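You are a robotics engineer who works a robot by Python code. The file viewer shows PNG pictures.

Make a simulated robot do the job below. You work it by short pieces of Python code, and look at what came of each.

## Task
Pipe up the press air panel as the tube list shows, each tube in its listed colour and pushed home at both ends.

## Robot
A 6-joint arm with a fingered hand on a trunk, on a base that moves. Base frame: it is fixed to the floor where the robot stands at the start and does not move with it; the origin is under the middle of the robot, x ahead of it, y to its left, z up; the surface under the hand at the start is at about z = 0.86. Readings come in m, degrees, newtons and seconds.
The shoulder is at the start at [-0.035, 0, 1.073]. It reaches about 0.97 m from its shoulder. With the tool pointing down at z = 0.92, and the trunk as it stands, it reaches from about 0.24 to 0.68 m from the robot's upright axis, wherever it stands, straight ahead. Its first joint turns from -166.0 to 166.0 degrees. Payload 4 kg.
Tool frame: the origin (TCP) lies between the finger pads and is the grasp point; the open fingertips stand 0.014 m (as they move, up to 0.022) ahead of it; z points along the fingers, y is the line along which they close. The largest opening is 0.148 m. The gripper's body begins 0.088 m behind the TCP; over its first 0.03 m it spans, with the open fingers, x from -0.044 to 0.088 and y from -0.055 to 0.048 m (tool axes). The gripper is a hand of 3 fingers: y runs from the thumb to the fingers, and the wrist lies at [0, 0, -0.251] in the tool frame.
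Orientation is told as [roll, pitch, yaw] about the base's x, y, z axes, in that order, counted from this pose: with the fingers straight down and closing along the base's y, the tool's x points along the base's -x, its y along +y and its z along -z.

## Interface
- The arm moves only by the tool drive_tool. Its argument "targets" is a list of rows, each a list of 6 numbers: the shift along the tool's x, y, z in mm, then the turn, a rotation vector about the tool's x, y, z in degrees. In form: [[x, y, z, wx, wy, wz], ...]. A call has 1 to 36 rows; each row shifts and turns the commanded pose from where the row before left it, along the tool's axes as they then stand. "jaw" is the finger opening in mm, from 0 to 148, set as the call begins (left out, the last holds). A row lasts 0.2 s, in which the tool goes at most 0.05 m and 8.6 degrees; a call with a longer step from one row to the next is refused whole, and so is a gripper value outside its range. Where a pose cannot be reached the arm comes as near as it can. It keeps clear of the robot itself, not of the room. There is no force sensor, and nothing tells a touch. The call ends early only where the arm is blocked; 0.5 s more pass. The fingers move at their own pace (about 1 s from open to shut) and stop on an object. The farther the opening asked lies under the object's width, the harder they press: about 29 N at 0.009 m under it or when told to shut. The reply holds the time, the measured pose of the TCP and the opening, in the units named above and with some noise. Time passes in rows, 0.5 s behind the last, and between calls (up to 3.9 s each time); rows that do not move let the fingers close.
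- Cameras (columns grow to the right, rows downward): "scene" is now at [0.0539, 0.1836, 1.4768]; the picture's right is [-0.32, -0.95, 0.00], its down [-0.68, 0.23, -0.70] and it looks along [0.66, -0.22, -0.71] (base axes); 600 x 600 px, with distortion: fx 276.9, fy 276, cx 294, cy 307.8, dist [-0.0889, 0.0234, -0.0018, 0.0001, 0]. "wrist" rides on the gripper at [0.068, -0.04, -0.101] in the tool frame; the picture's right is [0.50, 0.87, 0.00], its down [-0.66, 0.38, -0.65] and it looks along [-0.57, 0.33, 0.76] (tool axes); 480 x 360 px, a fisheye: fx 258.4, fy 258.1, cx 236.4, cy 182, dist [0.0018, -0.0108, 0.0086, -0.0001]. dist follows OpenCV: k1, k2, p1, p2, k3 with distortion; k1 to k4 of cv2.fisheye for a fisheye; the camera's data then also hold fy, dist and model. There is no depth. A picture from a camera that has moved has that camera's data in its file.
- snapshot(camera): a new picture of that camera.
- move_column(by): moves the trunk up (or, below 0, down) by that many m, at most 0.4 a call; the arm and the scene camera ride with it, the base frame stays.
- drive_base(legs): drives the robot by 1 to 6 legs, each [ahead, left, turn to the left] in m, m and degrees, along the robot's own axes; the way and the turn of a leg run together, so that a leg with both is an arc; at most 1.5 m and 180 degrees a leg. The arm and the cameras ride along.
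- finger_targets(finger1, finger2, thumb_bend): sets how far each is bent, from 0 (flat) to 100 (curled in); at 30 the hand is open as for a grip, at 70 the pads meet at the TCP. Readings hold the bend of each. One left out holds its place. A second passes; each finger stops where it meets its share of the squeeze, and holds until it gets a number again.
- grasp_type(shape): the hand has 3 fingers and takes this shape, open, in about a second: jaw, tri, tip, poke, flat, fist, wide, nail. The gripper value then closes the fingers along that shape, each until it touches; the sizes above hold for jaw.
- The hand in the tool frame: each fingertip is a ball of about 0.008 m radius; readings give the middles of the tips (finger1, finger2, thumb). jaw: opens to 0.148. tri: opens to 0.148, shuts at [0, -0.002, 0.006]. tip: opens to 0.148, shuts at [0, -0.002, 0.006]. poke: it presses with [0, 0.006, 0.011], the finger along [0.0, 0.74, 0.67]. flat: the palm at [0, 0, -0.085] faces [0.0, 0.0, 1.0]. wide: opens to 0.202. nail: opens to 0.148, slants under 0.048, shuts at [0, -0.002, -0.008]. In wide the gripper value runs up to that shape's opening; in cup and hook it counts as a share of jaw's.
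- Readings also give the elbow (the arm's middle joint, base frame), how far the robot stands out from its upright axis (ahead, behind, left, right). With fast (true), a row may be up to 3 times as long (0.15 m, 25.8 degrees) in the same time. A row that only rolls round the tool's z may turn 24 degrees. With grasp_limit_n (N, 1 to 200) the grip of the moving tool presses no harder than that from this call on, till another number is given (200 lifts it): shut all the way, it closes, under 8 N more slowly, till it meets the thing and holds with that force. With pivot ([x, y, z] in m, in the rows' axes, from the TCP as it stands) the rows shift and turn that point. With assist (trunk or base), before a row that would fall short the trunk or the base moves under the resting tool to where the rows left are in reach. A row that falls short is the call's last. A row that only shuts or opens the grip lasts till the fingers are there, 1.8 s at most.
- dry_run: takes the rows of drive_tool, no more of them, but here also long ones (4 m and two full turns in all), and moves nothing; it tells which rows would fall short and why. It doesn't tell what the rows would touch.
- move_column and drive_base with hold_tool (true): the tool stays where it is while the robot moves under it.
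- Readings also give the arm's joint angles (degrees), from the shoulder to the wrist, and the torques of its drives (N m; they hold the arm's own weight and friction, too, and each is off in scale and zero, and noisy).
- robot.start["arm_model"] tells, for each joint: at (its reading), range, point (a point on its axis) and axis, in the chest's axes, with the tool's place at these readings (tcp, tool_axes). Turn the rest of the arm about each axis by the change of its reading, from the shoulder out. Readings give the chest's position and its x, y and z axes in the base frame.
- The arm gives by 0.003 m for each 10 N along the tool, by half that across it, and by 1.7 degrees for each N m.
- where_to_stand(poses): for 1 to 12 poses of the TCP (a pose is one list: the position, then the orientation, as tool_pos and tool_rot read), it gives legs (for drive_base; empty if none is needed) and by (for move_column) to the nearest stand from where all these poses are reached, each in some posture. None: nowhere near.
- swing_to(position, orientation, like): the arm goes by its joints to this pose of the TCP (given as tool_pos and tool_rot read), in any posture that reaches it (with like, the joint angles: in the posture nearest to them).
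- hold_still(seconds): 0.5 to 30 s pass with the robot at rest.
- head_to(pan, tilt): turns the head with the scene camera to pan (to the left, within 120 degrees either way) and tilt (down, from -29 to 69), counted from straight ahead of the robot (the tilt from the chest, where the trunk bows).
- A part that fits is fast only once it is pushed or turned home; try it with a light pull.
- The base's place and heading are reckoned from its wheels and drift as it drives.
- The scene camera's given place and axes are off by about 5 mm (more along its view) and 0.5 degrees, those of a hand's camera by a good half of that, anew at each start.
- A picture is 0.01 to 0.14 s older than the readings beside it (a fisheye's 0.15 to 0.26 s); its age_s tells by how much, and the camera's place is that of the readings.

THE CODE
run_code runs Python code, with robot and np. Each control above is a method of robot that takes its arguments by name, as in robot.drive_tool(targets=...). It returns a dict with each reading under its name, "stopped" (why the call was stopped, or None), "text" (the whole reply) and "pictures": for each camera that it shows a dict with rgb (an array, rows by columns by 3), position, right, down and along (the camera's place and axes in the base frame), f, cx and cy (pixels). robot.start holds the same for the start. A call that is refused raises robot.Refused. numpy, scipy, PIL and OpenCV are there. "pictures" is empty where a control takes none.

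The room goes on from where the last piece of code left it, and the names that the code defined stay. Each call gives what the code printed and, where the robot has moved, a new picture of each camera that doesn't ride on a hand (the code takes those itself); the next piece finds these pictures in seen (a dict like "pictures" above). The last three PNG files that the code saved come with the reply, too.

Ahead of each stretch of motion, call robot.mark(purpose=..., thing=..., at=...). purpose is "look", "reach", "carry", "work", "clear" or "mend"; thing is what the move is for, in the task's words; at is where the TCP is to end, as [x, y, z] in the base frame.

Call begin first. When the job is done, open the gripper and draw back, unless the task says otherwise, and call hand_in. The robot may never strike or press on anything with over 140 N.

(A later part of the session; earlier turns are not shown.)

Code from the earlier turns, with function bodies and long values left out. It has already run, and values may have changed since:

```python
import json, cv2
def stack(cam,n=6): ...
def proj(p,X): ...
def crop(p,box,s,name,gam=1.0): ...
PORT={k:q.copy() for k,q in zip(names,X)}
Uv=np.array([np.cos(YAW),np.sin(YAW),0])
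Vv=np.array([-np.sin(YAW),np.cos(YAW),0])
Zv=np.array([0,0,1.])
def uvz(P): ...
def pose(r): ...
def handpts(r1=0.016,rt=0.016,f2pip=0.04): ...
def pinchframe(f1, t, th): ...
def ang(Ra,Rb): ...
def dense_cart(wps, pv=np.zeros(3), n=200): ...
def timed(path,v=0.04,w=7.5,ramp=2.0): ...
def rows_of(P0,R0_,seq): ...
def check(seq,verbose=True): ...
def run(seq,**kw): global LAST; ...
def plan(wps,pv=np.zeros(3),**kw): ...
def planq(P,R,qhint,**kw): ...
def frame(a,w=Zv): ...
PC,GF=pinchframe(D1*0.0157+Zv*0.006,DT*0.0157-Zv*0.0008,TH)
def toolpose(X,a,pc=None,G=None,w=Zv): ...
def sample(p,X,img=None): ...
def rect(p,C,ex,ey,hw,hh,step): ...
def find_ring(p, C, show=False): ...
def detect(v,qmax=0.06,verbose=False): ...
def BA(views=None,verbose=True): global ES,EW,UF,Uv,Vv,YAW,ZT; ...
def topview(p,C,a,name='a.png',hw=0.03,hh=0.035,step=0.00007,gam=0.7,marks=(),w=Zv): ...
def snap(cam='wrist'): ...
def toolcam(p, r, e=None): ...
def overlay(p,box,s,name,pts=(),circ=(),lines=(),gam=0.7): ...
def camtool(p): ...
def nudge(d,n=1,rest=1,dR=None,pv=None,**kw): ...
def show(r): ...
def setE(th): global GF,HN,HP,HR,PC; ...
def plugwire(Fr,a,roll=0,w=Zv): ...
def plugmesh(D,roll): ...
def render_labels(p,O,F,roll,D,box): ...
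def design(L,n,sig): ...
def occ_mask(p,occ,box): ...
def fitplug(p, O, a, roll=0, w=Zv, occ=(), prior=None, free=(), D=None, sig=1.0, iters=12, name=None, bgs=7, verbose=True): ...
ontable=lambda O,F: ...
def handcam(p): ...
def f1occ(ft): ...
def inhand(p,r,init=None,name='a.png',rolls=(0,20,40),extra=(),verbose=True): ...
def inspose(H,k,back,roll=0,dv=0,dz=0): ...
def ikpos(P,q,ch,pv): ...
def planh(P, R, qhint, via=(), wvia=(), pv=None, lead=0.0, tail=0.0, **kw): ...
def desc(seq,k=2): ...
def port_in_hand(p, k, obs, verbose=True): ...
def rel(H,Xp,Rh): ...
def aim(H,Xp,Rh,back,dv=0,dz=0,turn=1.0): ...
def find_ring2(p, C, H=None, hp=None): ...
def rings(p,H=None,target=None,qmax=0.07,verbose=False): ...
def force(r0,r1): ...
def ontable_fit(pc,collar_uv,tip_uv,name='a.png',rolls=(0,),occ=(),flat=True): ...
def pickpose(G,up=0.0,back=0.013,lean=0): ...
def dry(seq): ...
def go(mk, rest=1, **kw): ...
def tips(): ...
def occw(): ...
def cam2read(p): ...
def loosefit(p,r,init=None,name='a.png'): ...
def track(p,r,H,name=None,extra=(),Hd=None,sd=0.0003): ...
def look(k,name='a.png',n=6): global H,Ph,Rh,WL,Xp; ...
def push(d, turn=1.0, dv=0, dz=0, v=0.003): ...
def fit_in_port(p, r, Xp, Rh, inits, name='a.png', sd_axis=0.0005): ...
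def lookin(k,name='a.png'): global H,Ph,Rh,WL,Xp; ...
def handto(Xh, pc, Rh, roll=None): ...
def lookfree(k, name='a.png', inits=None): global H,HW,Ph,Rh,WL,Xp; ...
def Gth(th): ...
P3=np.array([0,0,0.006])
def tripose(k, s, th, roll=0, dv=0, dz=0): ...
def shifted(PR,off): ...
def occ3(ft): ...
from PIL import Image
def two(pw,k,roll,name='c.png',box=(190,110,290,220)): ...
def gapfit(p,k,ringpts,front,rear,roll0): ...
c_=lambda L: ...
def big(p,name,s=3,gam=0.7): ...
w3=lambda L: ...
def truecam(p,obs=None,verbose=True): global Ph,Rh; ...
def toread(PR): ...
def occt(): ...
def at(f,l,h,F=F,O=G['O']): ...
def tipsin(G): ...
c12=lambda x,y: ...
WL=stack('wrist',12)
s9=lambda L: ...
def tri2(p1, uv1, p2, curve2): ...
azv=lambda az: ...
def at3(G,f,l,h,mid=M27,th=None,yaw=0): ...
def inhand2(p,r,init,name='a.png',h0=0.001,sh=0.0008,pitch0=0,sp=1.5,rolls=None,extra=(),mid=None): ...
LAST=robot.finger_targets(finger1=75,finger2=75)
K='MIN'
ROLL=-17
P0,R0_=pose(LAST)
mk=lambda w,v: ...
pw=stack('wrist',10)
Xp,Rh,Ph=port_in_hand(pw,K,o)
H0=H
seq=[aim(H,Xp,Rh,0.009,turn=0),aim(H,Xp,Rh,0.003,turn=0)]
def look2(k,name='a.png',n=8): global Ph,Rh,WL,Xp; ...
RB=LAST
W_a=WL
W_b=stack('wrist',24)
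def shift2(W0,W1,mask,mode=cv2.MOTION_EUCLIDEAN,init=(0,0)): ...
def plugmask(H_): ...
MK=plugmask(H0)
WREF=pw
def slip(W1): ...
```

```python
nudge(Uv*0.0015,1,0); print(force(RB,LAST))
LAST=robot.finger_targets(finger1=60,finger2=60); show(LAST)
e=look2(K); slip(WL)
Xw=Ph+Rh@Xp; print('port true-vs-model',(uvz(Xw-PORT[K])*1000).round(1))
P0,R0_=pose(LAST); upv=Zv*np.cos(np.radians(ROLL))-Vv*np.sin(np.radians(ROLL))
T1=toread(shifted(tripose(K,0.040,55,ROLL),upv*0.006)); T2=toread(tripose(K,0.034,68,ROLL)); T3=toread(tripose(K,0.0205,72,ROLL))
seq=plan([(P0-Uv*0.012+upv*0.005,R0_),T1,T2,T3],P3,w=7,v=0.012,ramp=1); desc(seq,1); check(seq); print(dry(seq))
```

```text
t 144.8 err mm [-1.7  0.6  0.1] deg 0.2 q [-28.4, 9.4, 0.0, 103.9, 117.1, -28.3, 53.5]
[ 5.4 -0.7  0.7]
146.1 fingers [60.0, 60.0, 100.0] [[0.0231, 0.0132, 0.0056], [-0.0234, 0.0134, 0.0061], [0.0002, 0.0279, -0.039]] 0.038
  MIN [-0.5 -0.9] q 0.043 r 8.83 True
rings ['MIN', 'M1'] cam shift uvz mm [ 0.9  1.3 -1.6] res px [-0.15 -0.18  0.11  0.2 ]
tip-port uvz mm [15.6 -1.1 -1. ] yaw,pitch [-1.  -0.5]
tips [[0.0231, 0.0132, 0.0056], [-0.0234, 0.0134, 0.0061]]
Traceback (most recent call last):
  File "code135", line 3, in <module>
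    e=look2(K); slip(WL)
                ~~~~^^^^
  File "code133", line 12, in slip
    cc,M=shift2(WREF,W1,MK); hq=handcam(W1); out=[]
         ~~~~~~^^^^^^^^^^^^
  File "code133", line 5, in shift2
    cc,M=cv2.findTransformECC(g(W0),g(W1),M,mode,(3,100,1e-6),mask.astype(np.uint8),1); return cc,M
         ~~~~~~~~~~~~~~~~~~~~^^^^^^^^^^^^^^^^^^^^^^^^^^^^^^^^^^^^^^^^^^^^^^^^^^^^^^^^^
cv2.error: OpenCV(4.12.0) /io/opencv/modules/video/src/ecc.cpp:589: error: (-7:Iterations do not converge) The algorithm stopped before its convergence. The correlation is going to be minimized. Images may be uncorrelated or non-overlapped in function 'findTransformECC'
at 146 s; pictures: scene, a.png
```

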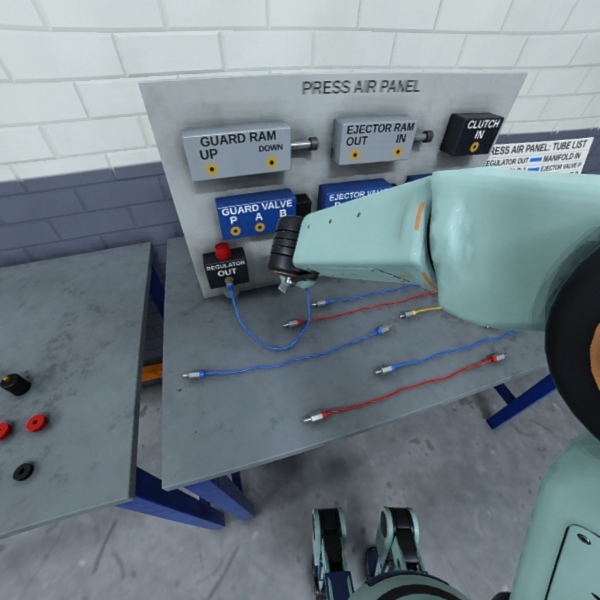

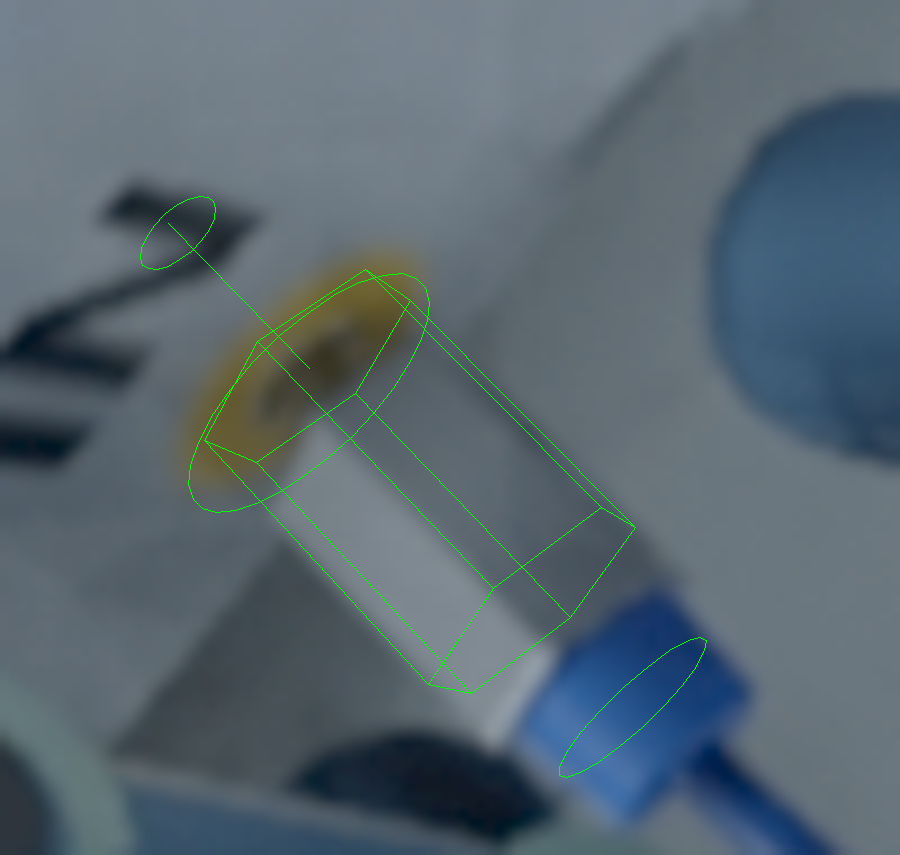

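```python
o=rings(WL); o.pop(K,None); q=truecam(WL,o)
P0,R0_=pose(LAST); upv=Zv*np.cos(np.radians(ROLL))-Vv*np.sin(np.radians(ROLL))
print('P3 now vs port',(uvz(Ph+Rh@P3-PORT[K])*1000).round(1))
T1=toread(shifted(tripose(K,0.040,55,ROLL),upv*0.008)); T2=toread(shifted(tripose(K,0.036,68,ROLL),upv*0.003)); T3=toread(tripose(K,0.0205,72,ROLL))
seq=plan([(P0-Uv*0.012+upv*0.005,R0_),T1,T2,T3],P3,w=7,v=0.012,ramp=1); desc(seq,1); check(seq); print(dry(seq))
for P,R in seq: print((uvz(P+R@P3-PORT[K])*1000).round(1))
```

```text
rings ['M1'] true-read uvz mm [-1.   0.5 -0.2] deg 0.15
P3 now vs port [-12.5   0.1   2.3]
[0.598 0.022 0.943] az -2 el -3 roll -17
[0.588 0.023 0.946] az -1 el -2 roll -17
[0.579 0.023 0.946] az 1 el 4 roll -17
[0.577 0.023 0.945] az 3 el 10 roll -17
[0.578 0.022 0.943] az 5 el 16 roll -17
[0.582 0.021 0.94 ] az 7 el 22 roll -17
[0.593 0.021 0.938] az 8 el 25 roll -17
[0.598 0.02  0.937] az 8 el 26 roll -17
[0.598 0.02  0.937] az 8 el 26 roll -17
rows 8 ok False ikerr 0.0 qend [-23.  10. 126.  19. -42. 147.] min [-29.   4. 104.  19. -42.  54.] max [-23.  10. 127. 117. -23. 147.] step [ 2.  2.  7. 27.  8. 26.] zmin 0.9123 umax 0.6056
True
[-16.4   0.3   4.7]
[-26.5   1.3   7.5]
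[-35.8   1.8   7.8]
[-39.    1.8   7.9]
[-38.1   1.4   6.3]
[-35.1   0.4   3.2]
[-24.9  -0.2   1.1]
[-19.6  -0.5   0.2]
at 146 s; pictures: scene
```

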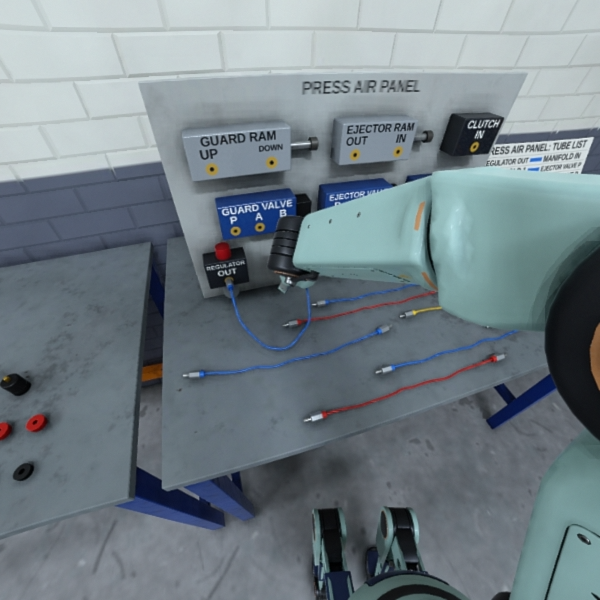

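```python
def run2(seq,k,kw1={},**kw):
    global LAST
    rows=rows_of(*pose(LAST),seq)
    LAST=robot.drive_tool(targets=rows[:k],**kw1)
    if LAST['stopped']: raise RuntimeError(LAST['stopped'])
    LAST=robot.drive_tool(targets=rows[k:],**kw)
    if LAST['stopped']: print('STOPPED',LAST['stopped'])
    P,R=pose(LAST); print('t',LAST['time'],'err mm',((P-seq[-1][0])*1000).round(1),'deg',round(ang(R,seq[-1][1]),2),'q',LAST['joint angles'])
seq=plan([(P0-Uv*0.012+upv*0.005,R0_),T1,T2,T3],P3,w=5.5,v=0.012,ramp=1); check(seq)
robot.mark(purpose='reach',thing='blue plug in MANIFOLD IN, three-finger grip',at=T3[0].tolist())
if dry(seq): run2(seq+[seq[-1]]*2,2,jaw=30)
show(LAST); RB=LAST
pw=stack('wrist',8); big(pw,'w.png'); o=rings(pw); o.pop(K,None); q=truecam(pw,o)
print('P3 now vs port',(uvz(Ph+Rh@P3-PORT[K])*1000).round(1))
def two(q,k,roll=0,name='c.png',box=(190,110,290,220),deps=(0.008,0.0135)):
    ims=[]
    for dep in deps:
        overlay(q,box,8,name,lines=plugwire(PORT[k]-Uv*(0.014-dep),Uv,roll)+[[PORT[k]+0.0095*(np.cos(t)*Vv+np.sin(t)*Zv) for t in np.linspace(0,6.283,30)]],gam=0.55); ims.append(np.array(Image.open(name)))
    Image.fromarray(np.concatenate(ims,1)).save(name)
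two(q,K,40)
```

```text
rows 9 ok True ikerr 0.0 qend [-23.  10. 126.  19. -42. 147.] min [-29.   4. 104.  19. -42.  54.] max [-23.  10. 127. 117. -23. 147.] step [ 1.  2.  6. 21.  7. 20.] zmin 0.9123 umax 0.6056
t 148.9 err mm [ 0.7  0.3 -0.4] deg 0.25 q [-23.3, 9.8, 0.0, 126.0, 18.1, -42.0, 147.0]
148.9 jaw [62.0, 62.0, 62.0] [[0.0196, 0.0115, 0.0053], [-0.0196, 0.011, 0.0063], [0.0004, -0.0232, 0.0059]] 0.0301
rings ['M1'] true-read uvz mm [-0.6  0.   0.6] deg 0.24
P3 now vs port [-19.4  -0.3   0.5]
at 149 s; pictures: scene, w.png, c.png
```

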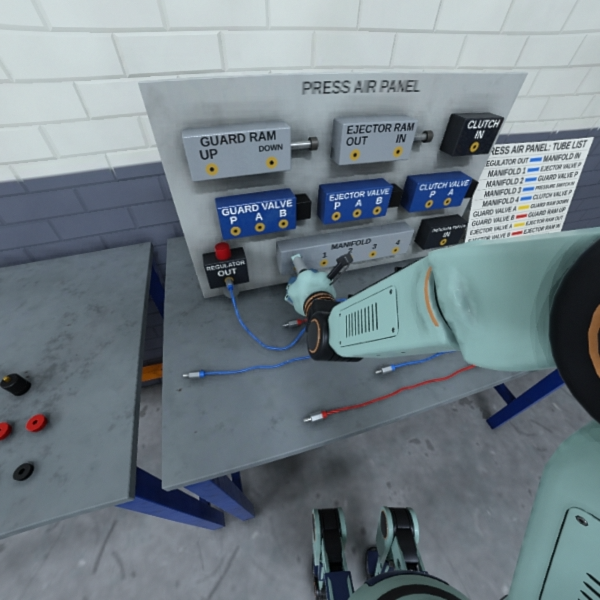

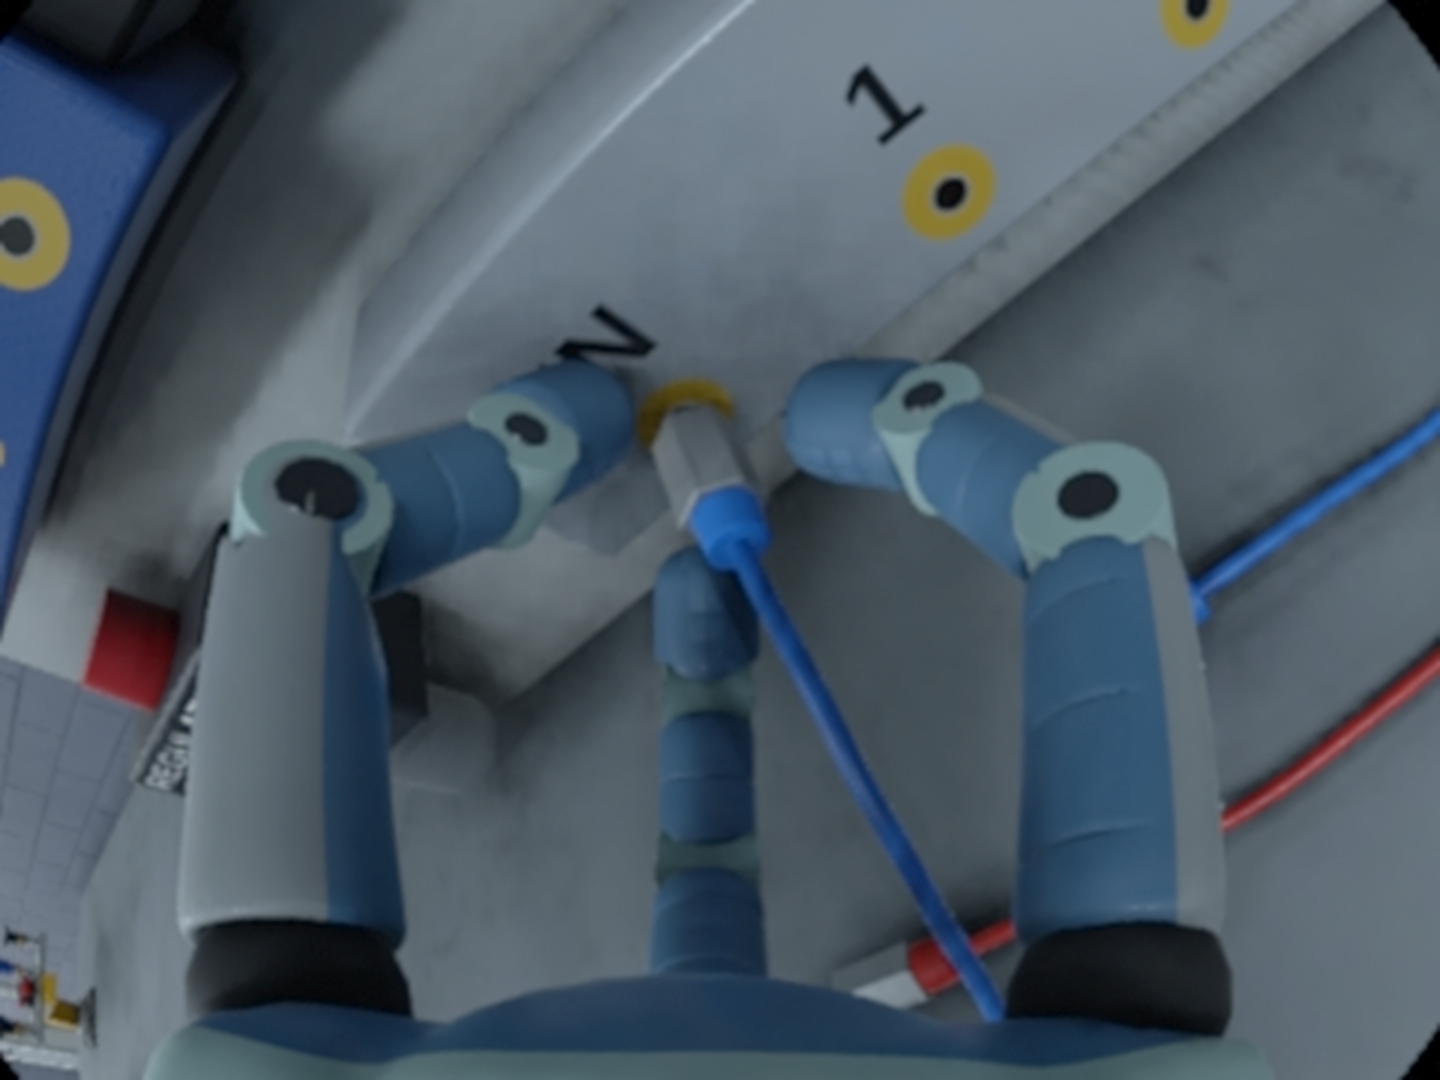

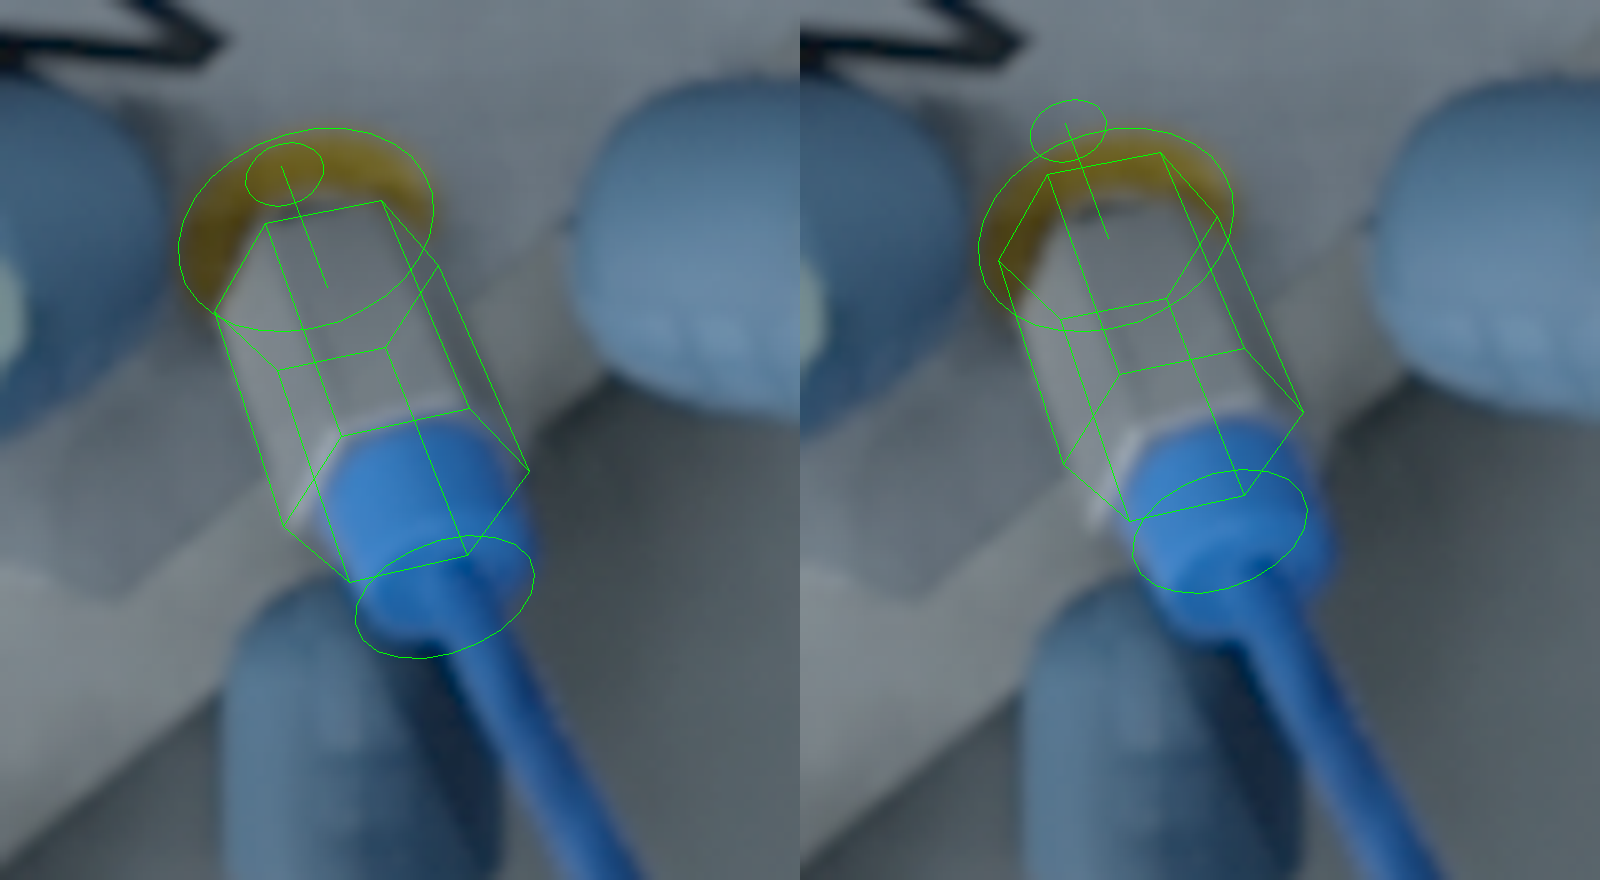

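```python
P0,R0_=pose(LAST)
robot.mark(purpose='work',thing='push blue plug home in MANIFOLD IN',at=(P0+Uv*0.008).tolist())
seq=[(P0,R0_)]+[(P0+Uv*d,R0_) for d in (0.003,0.008,0.013,0.017,0.020,0.020,0.020)]
run(seq,jaw=0); print(force(RB,LAST)); show(LAST)
pw=stack('wrist',8); o=rings(pw); o.pop(K,None); q=truecam(pw,o); two(q,K,40)
print('tips vs port',(uvz(Ph+np.array(LAST['fingertips'])@Rh.T-PORT[K])*1000).round(1))
```

```text
t 151.5 err mm [-11.4  -1.4   2.9] deg 0.1 q [-23.1, 11.1, 0.0, 123.6, 18.4, -40.7, 146.6]
[29.  -1.4 -9. ]
151.5 jaw [68.0, 67.0, 67.0] [[0.0116, 0.0068, 0.0051], [-0.0121, 0.0084, 0.0057], [-0.0001, -0.0086, 0.0036]] 0.0131
rings ['M1'] true-read uvz mm [-0.4 -1.3 -1. ] deg 0.14
tips vs port [[-13.5 -12.6  -0.7]
 [-13.6   9.6  -9.3]
 [-10.2   3.1  10.3]]
at 152 s; pictures: scene, c.png
```

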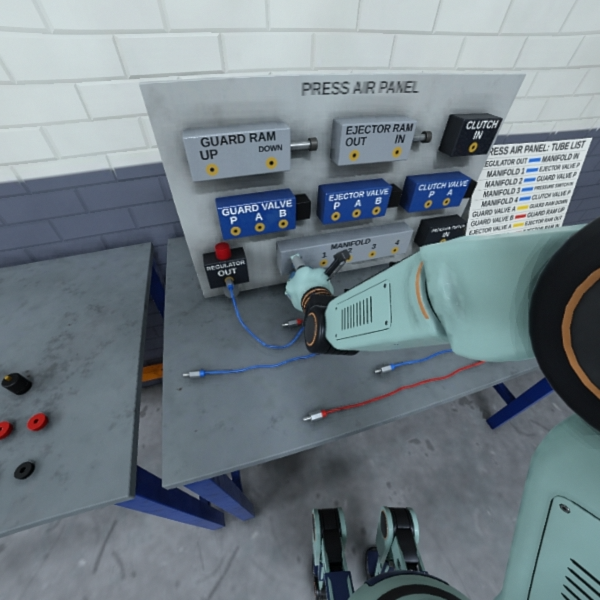

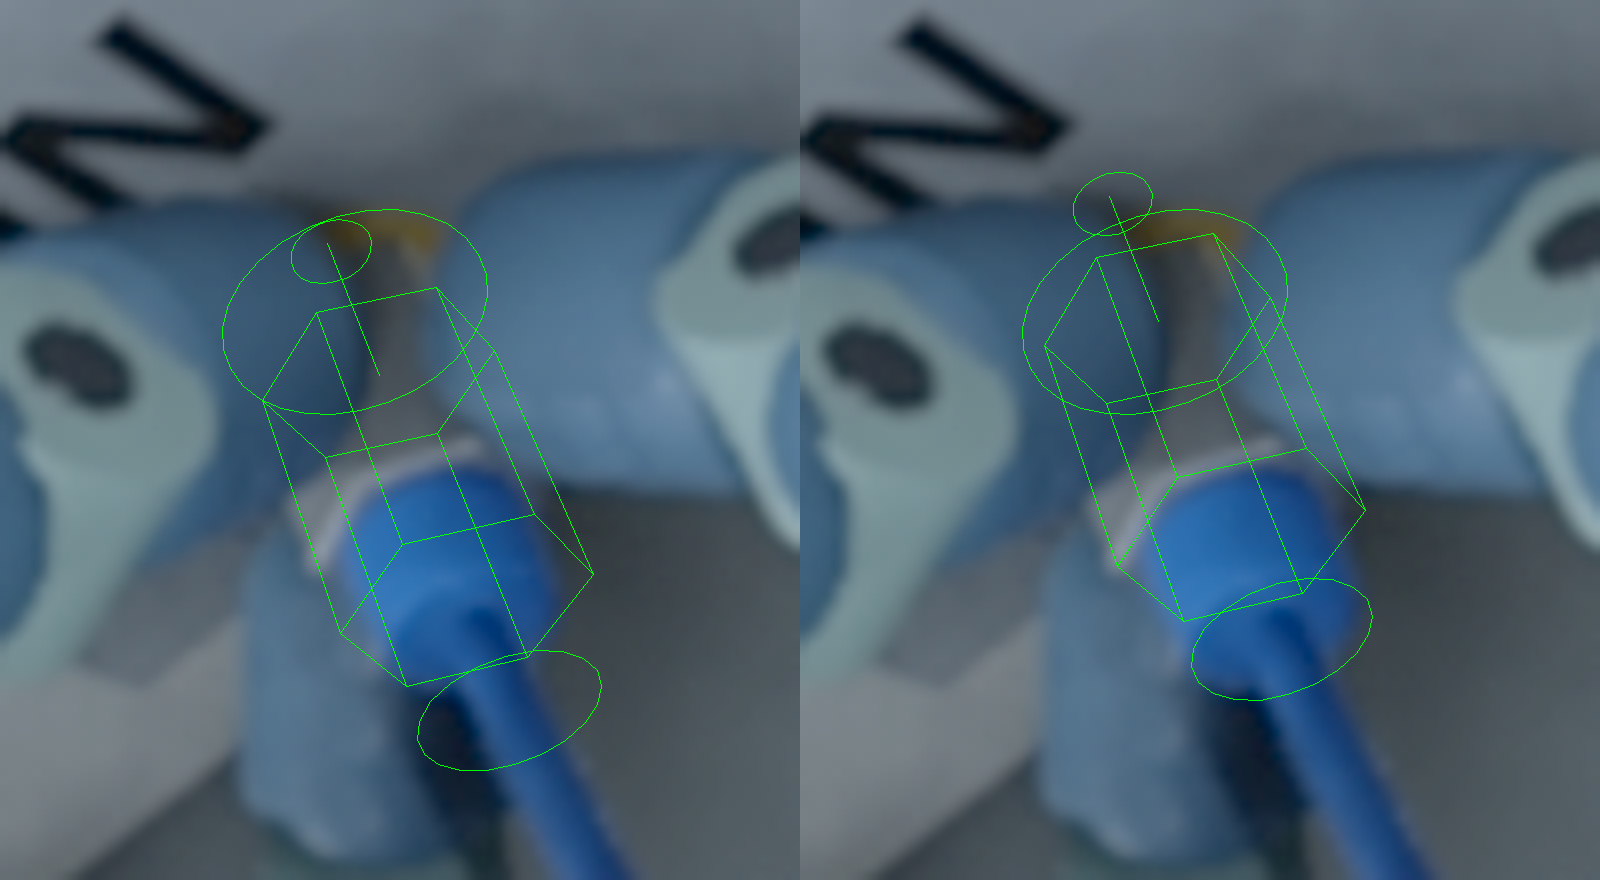

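```python
robot.mark(purpose='work',thing='light pull on the blue plug in MANIFOLD IN',at=(pose(LAST)[0]-Uv*0.003).tolist())
nudge(-Uv*0.018,3,1); print(force(RB,LAST))
P0,R0_=pose(LAST); robot.mark(purpose='clear',thing='blue plug in MANIFOLD IN',at=(P0-Uv*0.005).tolist())
run([(P0,R0_)]*2,jaw=32); show(LAST)
pw=stack('wrist',12); o=rings(pw); o.pop(K,None); q=truecam(pw,o); two(q,K,40); crop(pw,(200,120,270,200),12,'a.png',0.5)
```

```text
t 152.8 err mm [ 9.3  2.  -0.9] deg 0.45 q [-23.3, 9.8, 0.0, 125.8, 18.1, -42.0, 147.0]
[ 1.3 -0.6 -4.6]
t 154.0 err mm [ 1.9 -1.5 -0.1] deg 0.4 q [-23.3, 10.0, 0.0, 125.7, 18.2, -41.9, 147.0]
154.0 jaw [61.0, 61.0, 61.0] [[0.0208, 0.0125, 0.0058], [-0.0212, 0.0121, 0.0057], [0.0004, -0.024, 0.006]] 0.0326
rings ['M1'] true-read uvz mm [-1.8  1.1 -1. ] deg 0.21
at 154 s; pictures: scene, c.png, a.png
```

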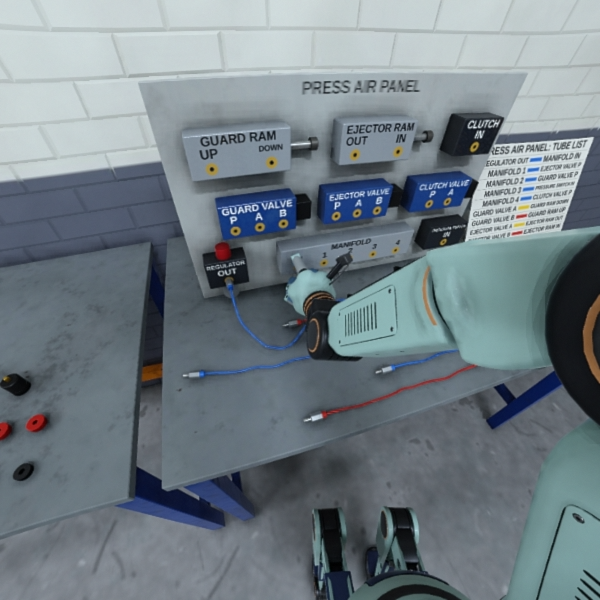

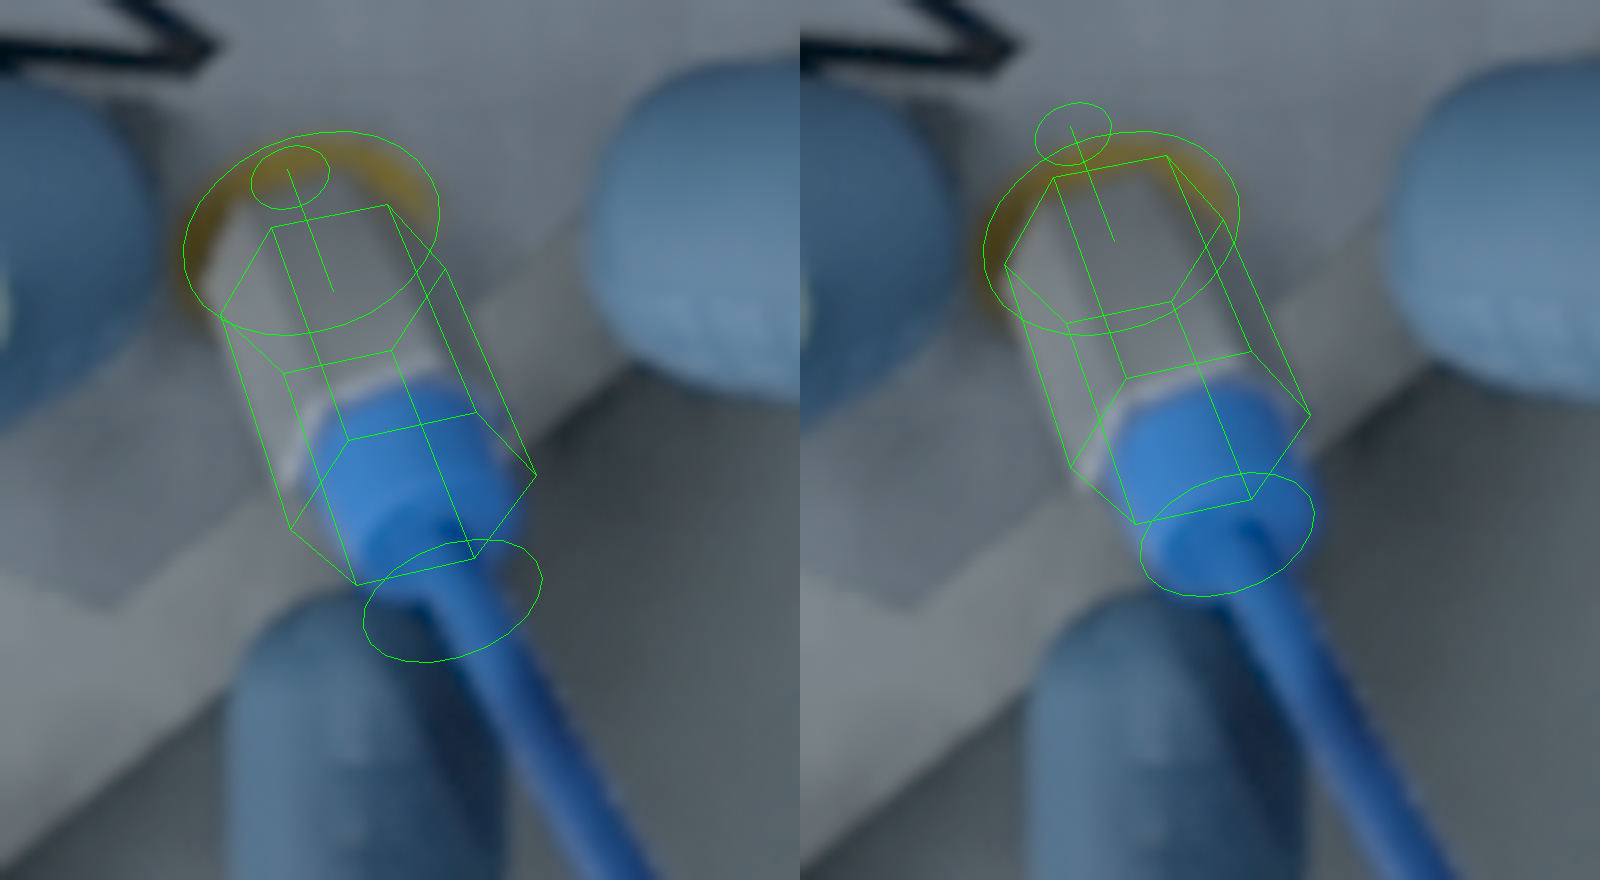

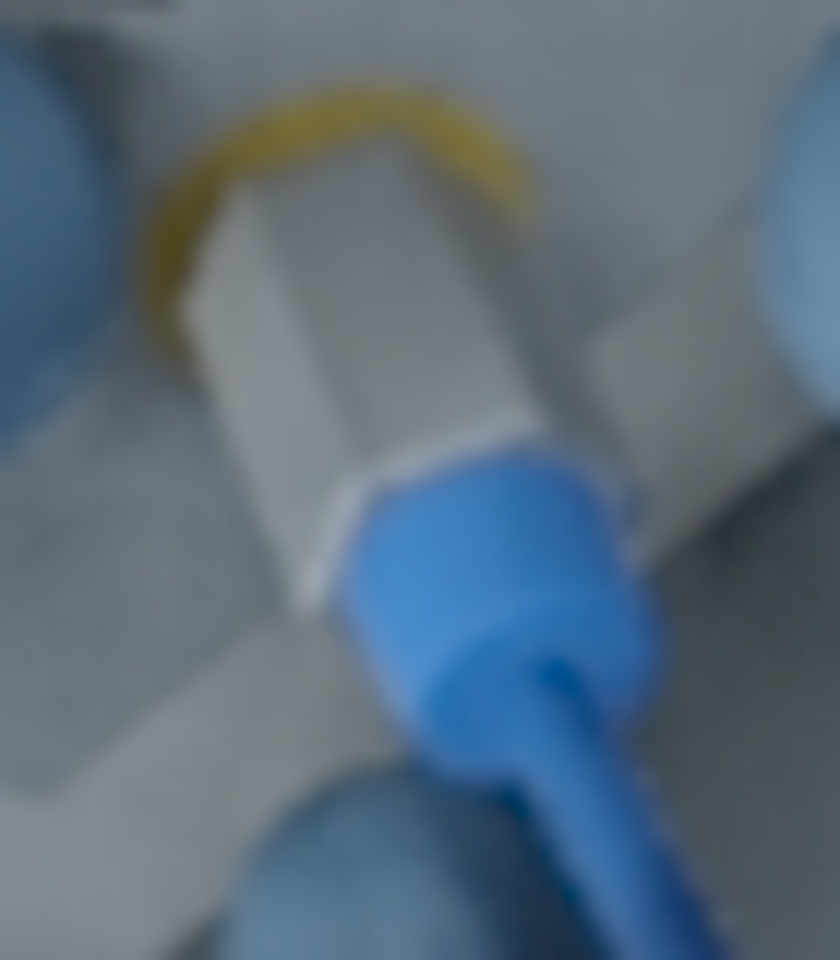

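```python
gapfit(pw,K,c_([(138,270),(160,200),(215,140),(290,98),(370,82),(450,100),(515,150),(540,205)]),c_([(238,183),(395,137),(182,305)]),c_([(358,465),(298,602),(527,405)]),40)
print(LAST['joint torques'],RB['joint torques'],force(RB,LAST))
```

```text
ring off [-1.1 -0.5] gap mm 1.2 yaw,pitch,roll [ 0.6  2.7 31.8] res [ 1.6  0.7 -0.1  0.1  0.4 -0.7  0.3  3.  -0.2 -0.1  0.9 -1.6  0.9  1.1 -0.8  0.4 -0.5 -0.5  0.8  0.1  0.2  1. ]
[-1.83, -20.95, -0.22, -7.5, -0.17, -0.54, -0.05] [-1.51, -20.34, -0.08, -6.88, -0.15, -0.62, -0.01] [ 1.1  0.4 -0. ]
at 154 s; pictures: none, as the robot has not moved
```

```python
robot.mark(purpose='work',thing='light pull on the blue plug in MANIFOLD IN',at=(pose(LAST)[0]+Uv*0.002).tolist())
print('P3 now vs port',(uvz(Ph+Rh@P3-PORT[K])*1000).round(1))
nudge(Uv*0.005,1,0); RB=LAST
P0,R0_=pose(LAST); run([(P0,R0_)],jaw=0); print(force(RB,LAST)); show(LAST)
Wp0=stack('wrist',8)
nudge(-Uv*0.005,1,2); print(force(RB,LAST)); show(LAST)
Wp1=stack('wrist',8)
for W_,nm in ((Wp0,'a.png'),(Wp1,'b.png')):
    o=rings(W_); o.pop(K,None); q=truecam(W_,o); two(q,K,32,nm); print('P3 vs port',(uvz(Ph+Rh@P3-PORT[K])*1000).round(1))
```

```text
P3 now vs port [-19.   -0.1   0.7]
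t 154.7 err mm [-1.2  0.8  0.3] deg 0.1 q [-23.2, 10.4, 0.0, 125.0, 18.1, -41.6, 147.0]
t 156.4 err mm [ 2.4 -0.4 -2.8] deg 0.0 q [-23.1, 10.7, 0.0, 124.6, 18.0, -41.6, 147.0]
[-8.2  1.3  0.6]
156.4 jaw [68.0, 67.0, 67.0] [[0.011, 0.0057, 0.0047], [-0.0135, 0.0071, 0.005], [-0.0002, -0.0108, 0.0042]] 0.0137
t 157.1 err mm [1.8 0.6 1.8] deg 0.14 q [-23.2, 10.3, 0.0, 125.3, 17.9, -41.9, 147.2]
[-18.9   1.5   2.9]
157.1 jaw [69.0, 67.0, 67.0] [[0.0096, 0.0064, 0.0047], [-0.0135, 0.0071, 0.005], [-0.0001, -0.0117, 0.0041]] 0.0136
rings ['M1'] true-read uvz mm [ 2.2  0.5 -0.9] deg 0.16
P3 vs port [-11.9  -0.5   0.2]
rings ['M1'] true-read uvz mm [-0.3  0.5 -0.9] deg 0.2
P3 vs port [-14.4  -0.5   0.2]
at 157 s; pictures: scene, a.png, b.png
```

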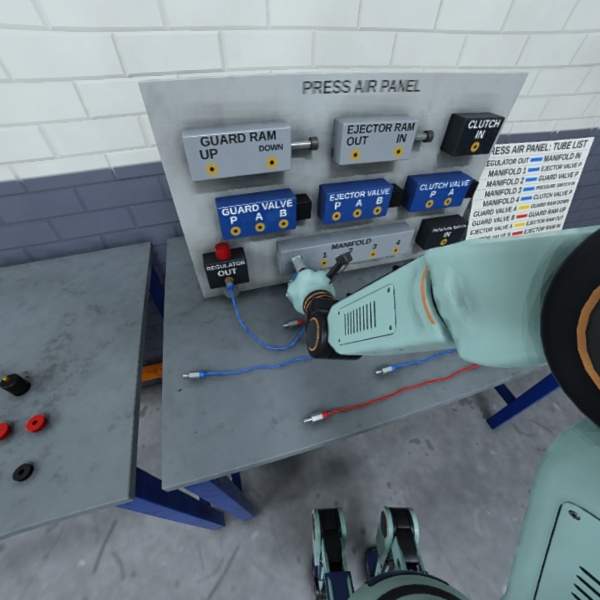

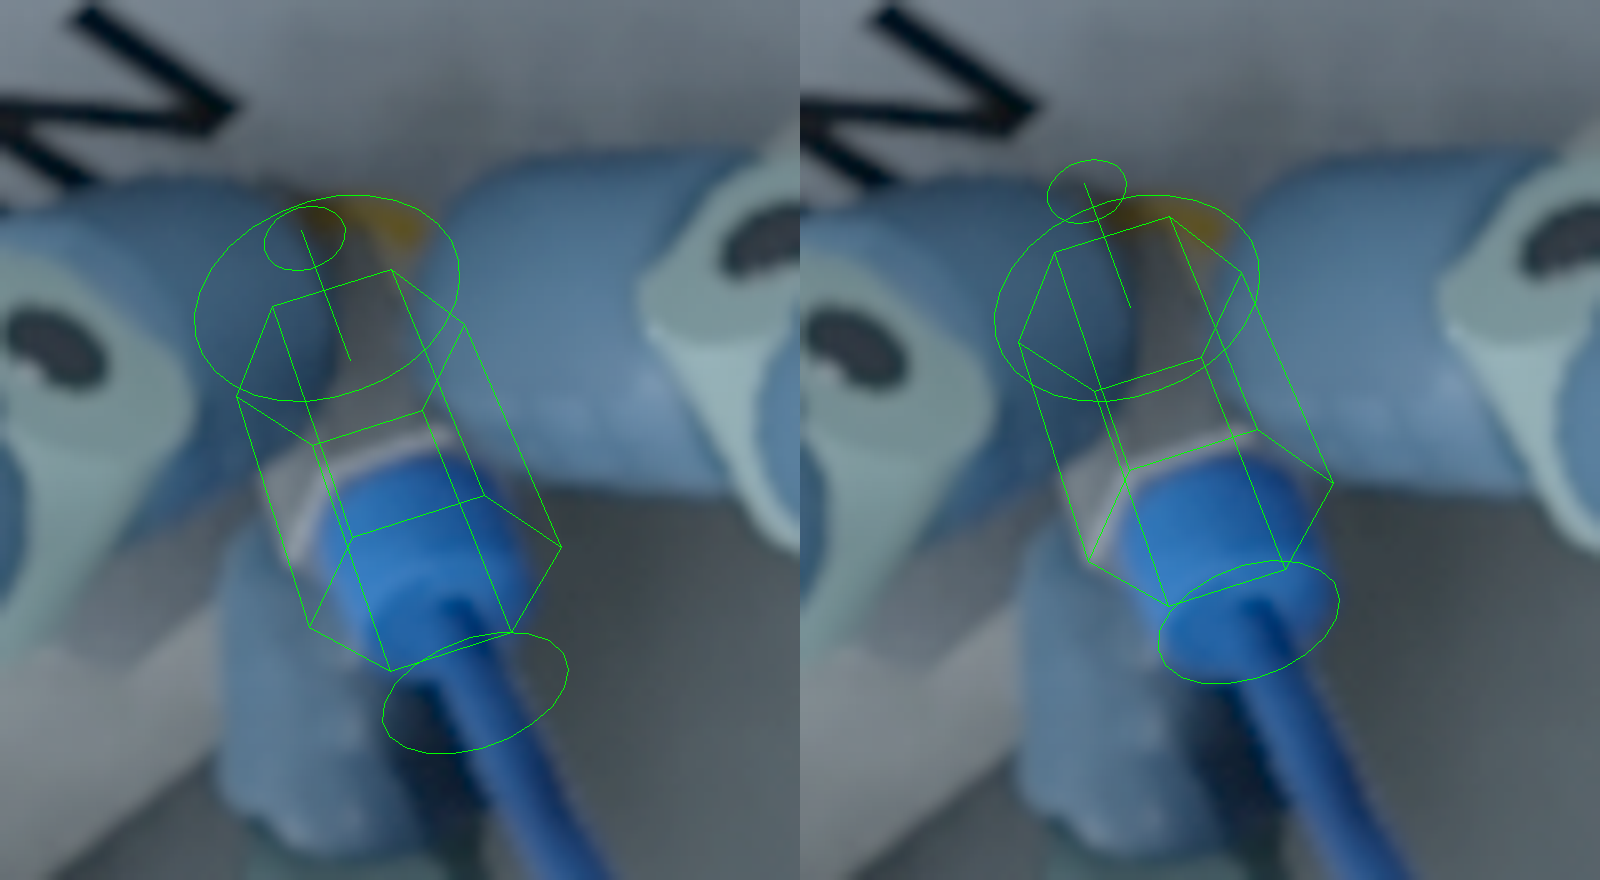

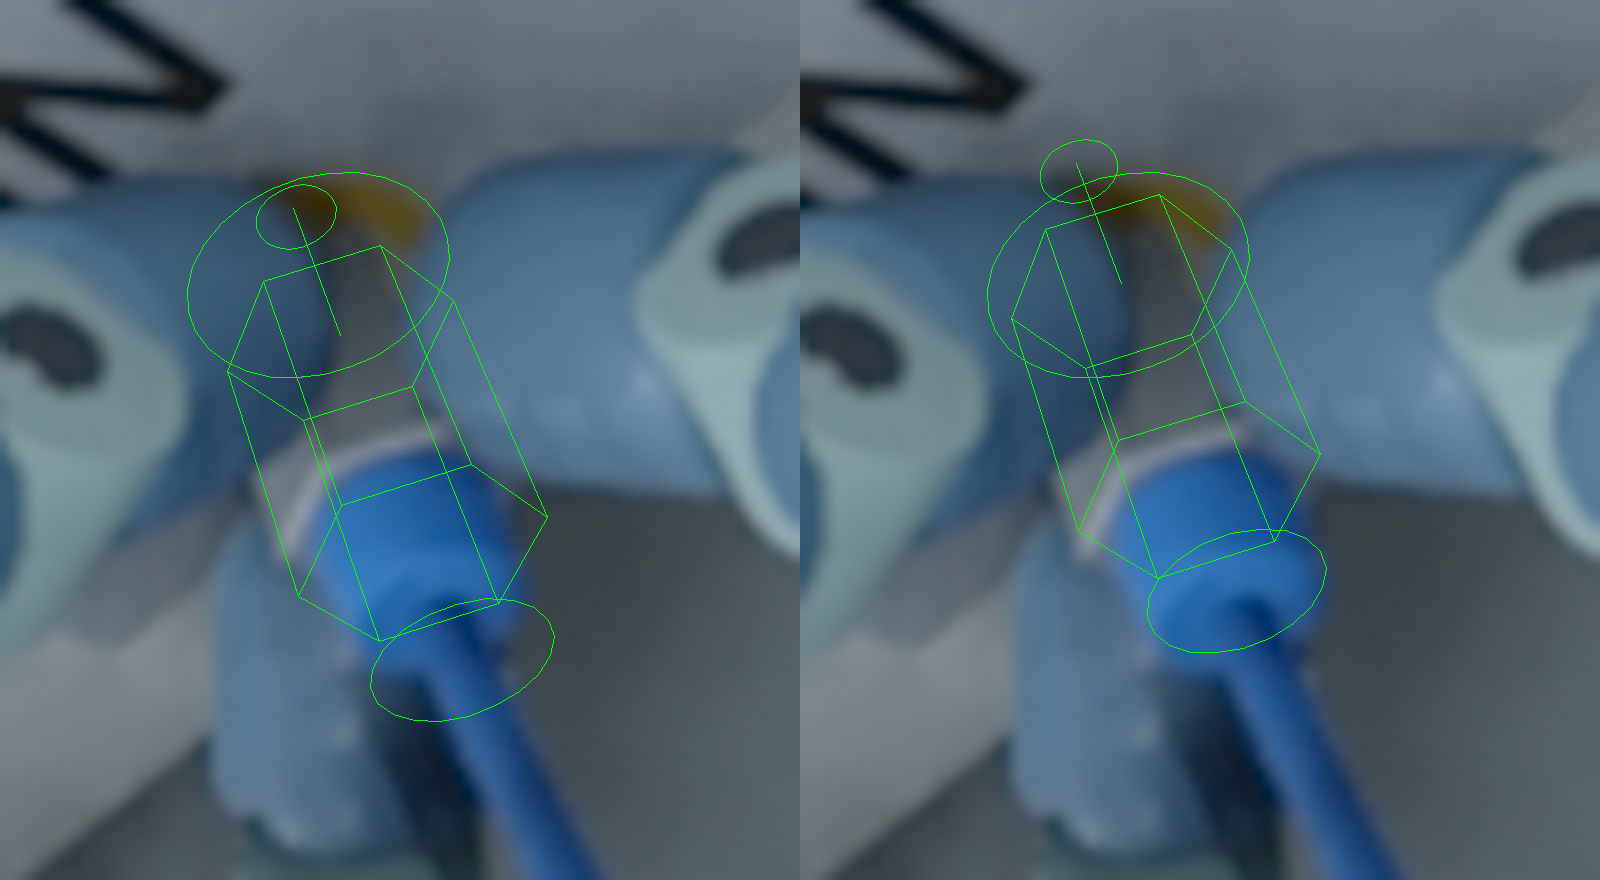

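```python
P0,R0_=pose(LAST); run([(P0,R0_)]*2,jaw=30); show(LAST)
pw=stack('wrist',12); o=rings(pw); o.pop(K,None); q=truecam(pw,o); two(q,K,32); crop(pw,(200,120,270,200),12,'a.png',0.5)
print('P3 vs port',(uvz(Ph+Rh@P3-PORT[K])*1000).round(1))
```

```text
t 158.4 err mm [-4.  -0.5 -1.8] deg 0.22 q [-23.3, 10.0, 0.0, 125.8, 18.1, -41.9, 147.0]
158.4 jaw [62.0, 62.0, 62.0] [[0.02, 0.0118, 0.0059], [-0.0202, 0.0119, 0.0064], [0.0005, -0.0229, 0.0057]] 0.0304
rings ['M1'] true-read uvz mm [-0.8 -0.1  1.1] deg 0.11
P3 vs port [-18.9  -0.4   0.3]
at 158 s; pictures: scene, c.png, a.png
```

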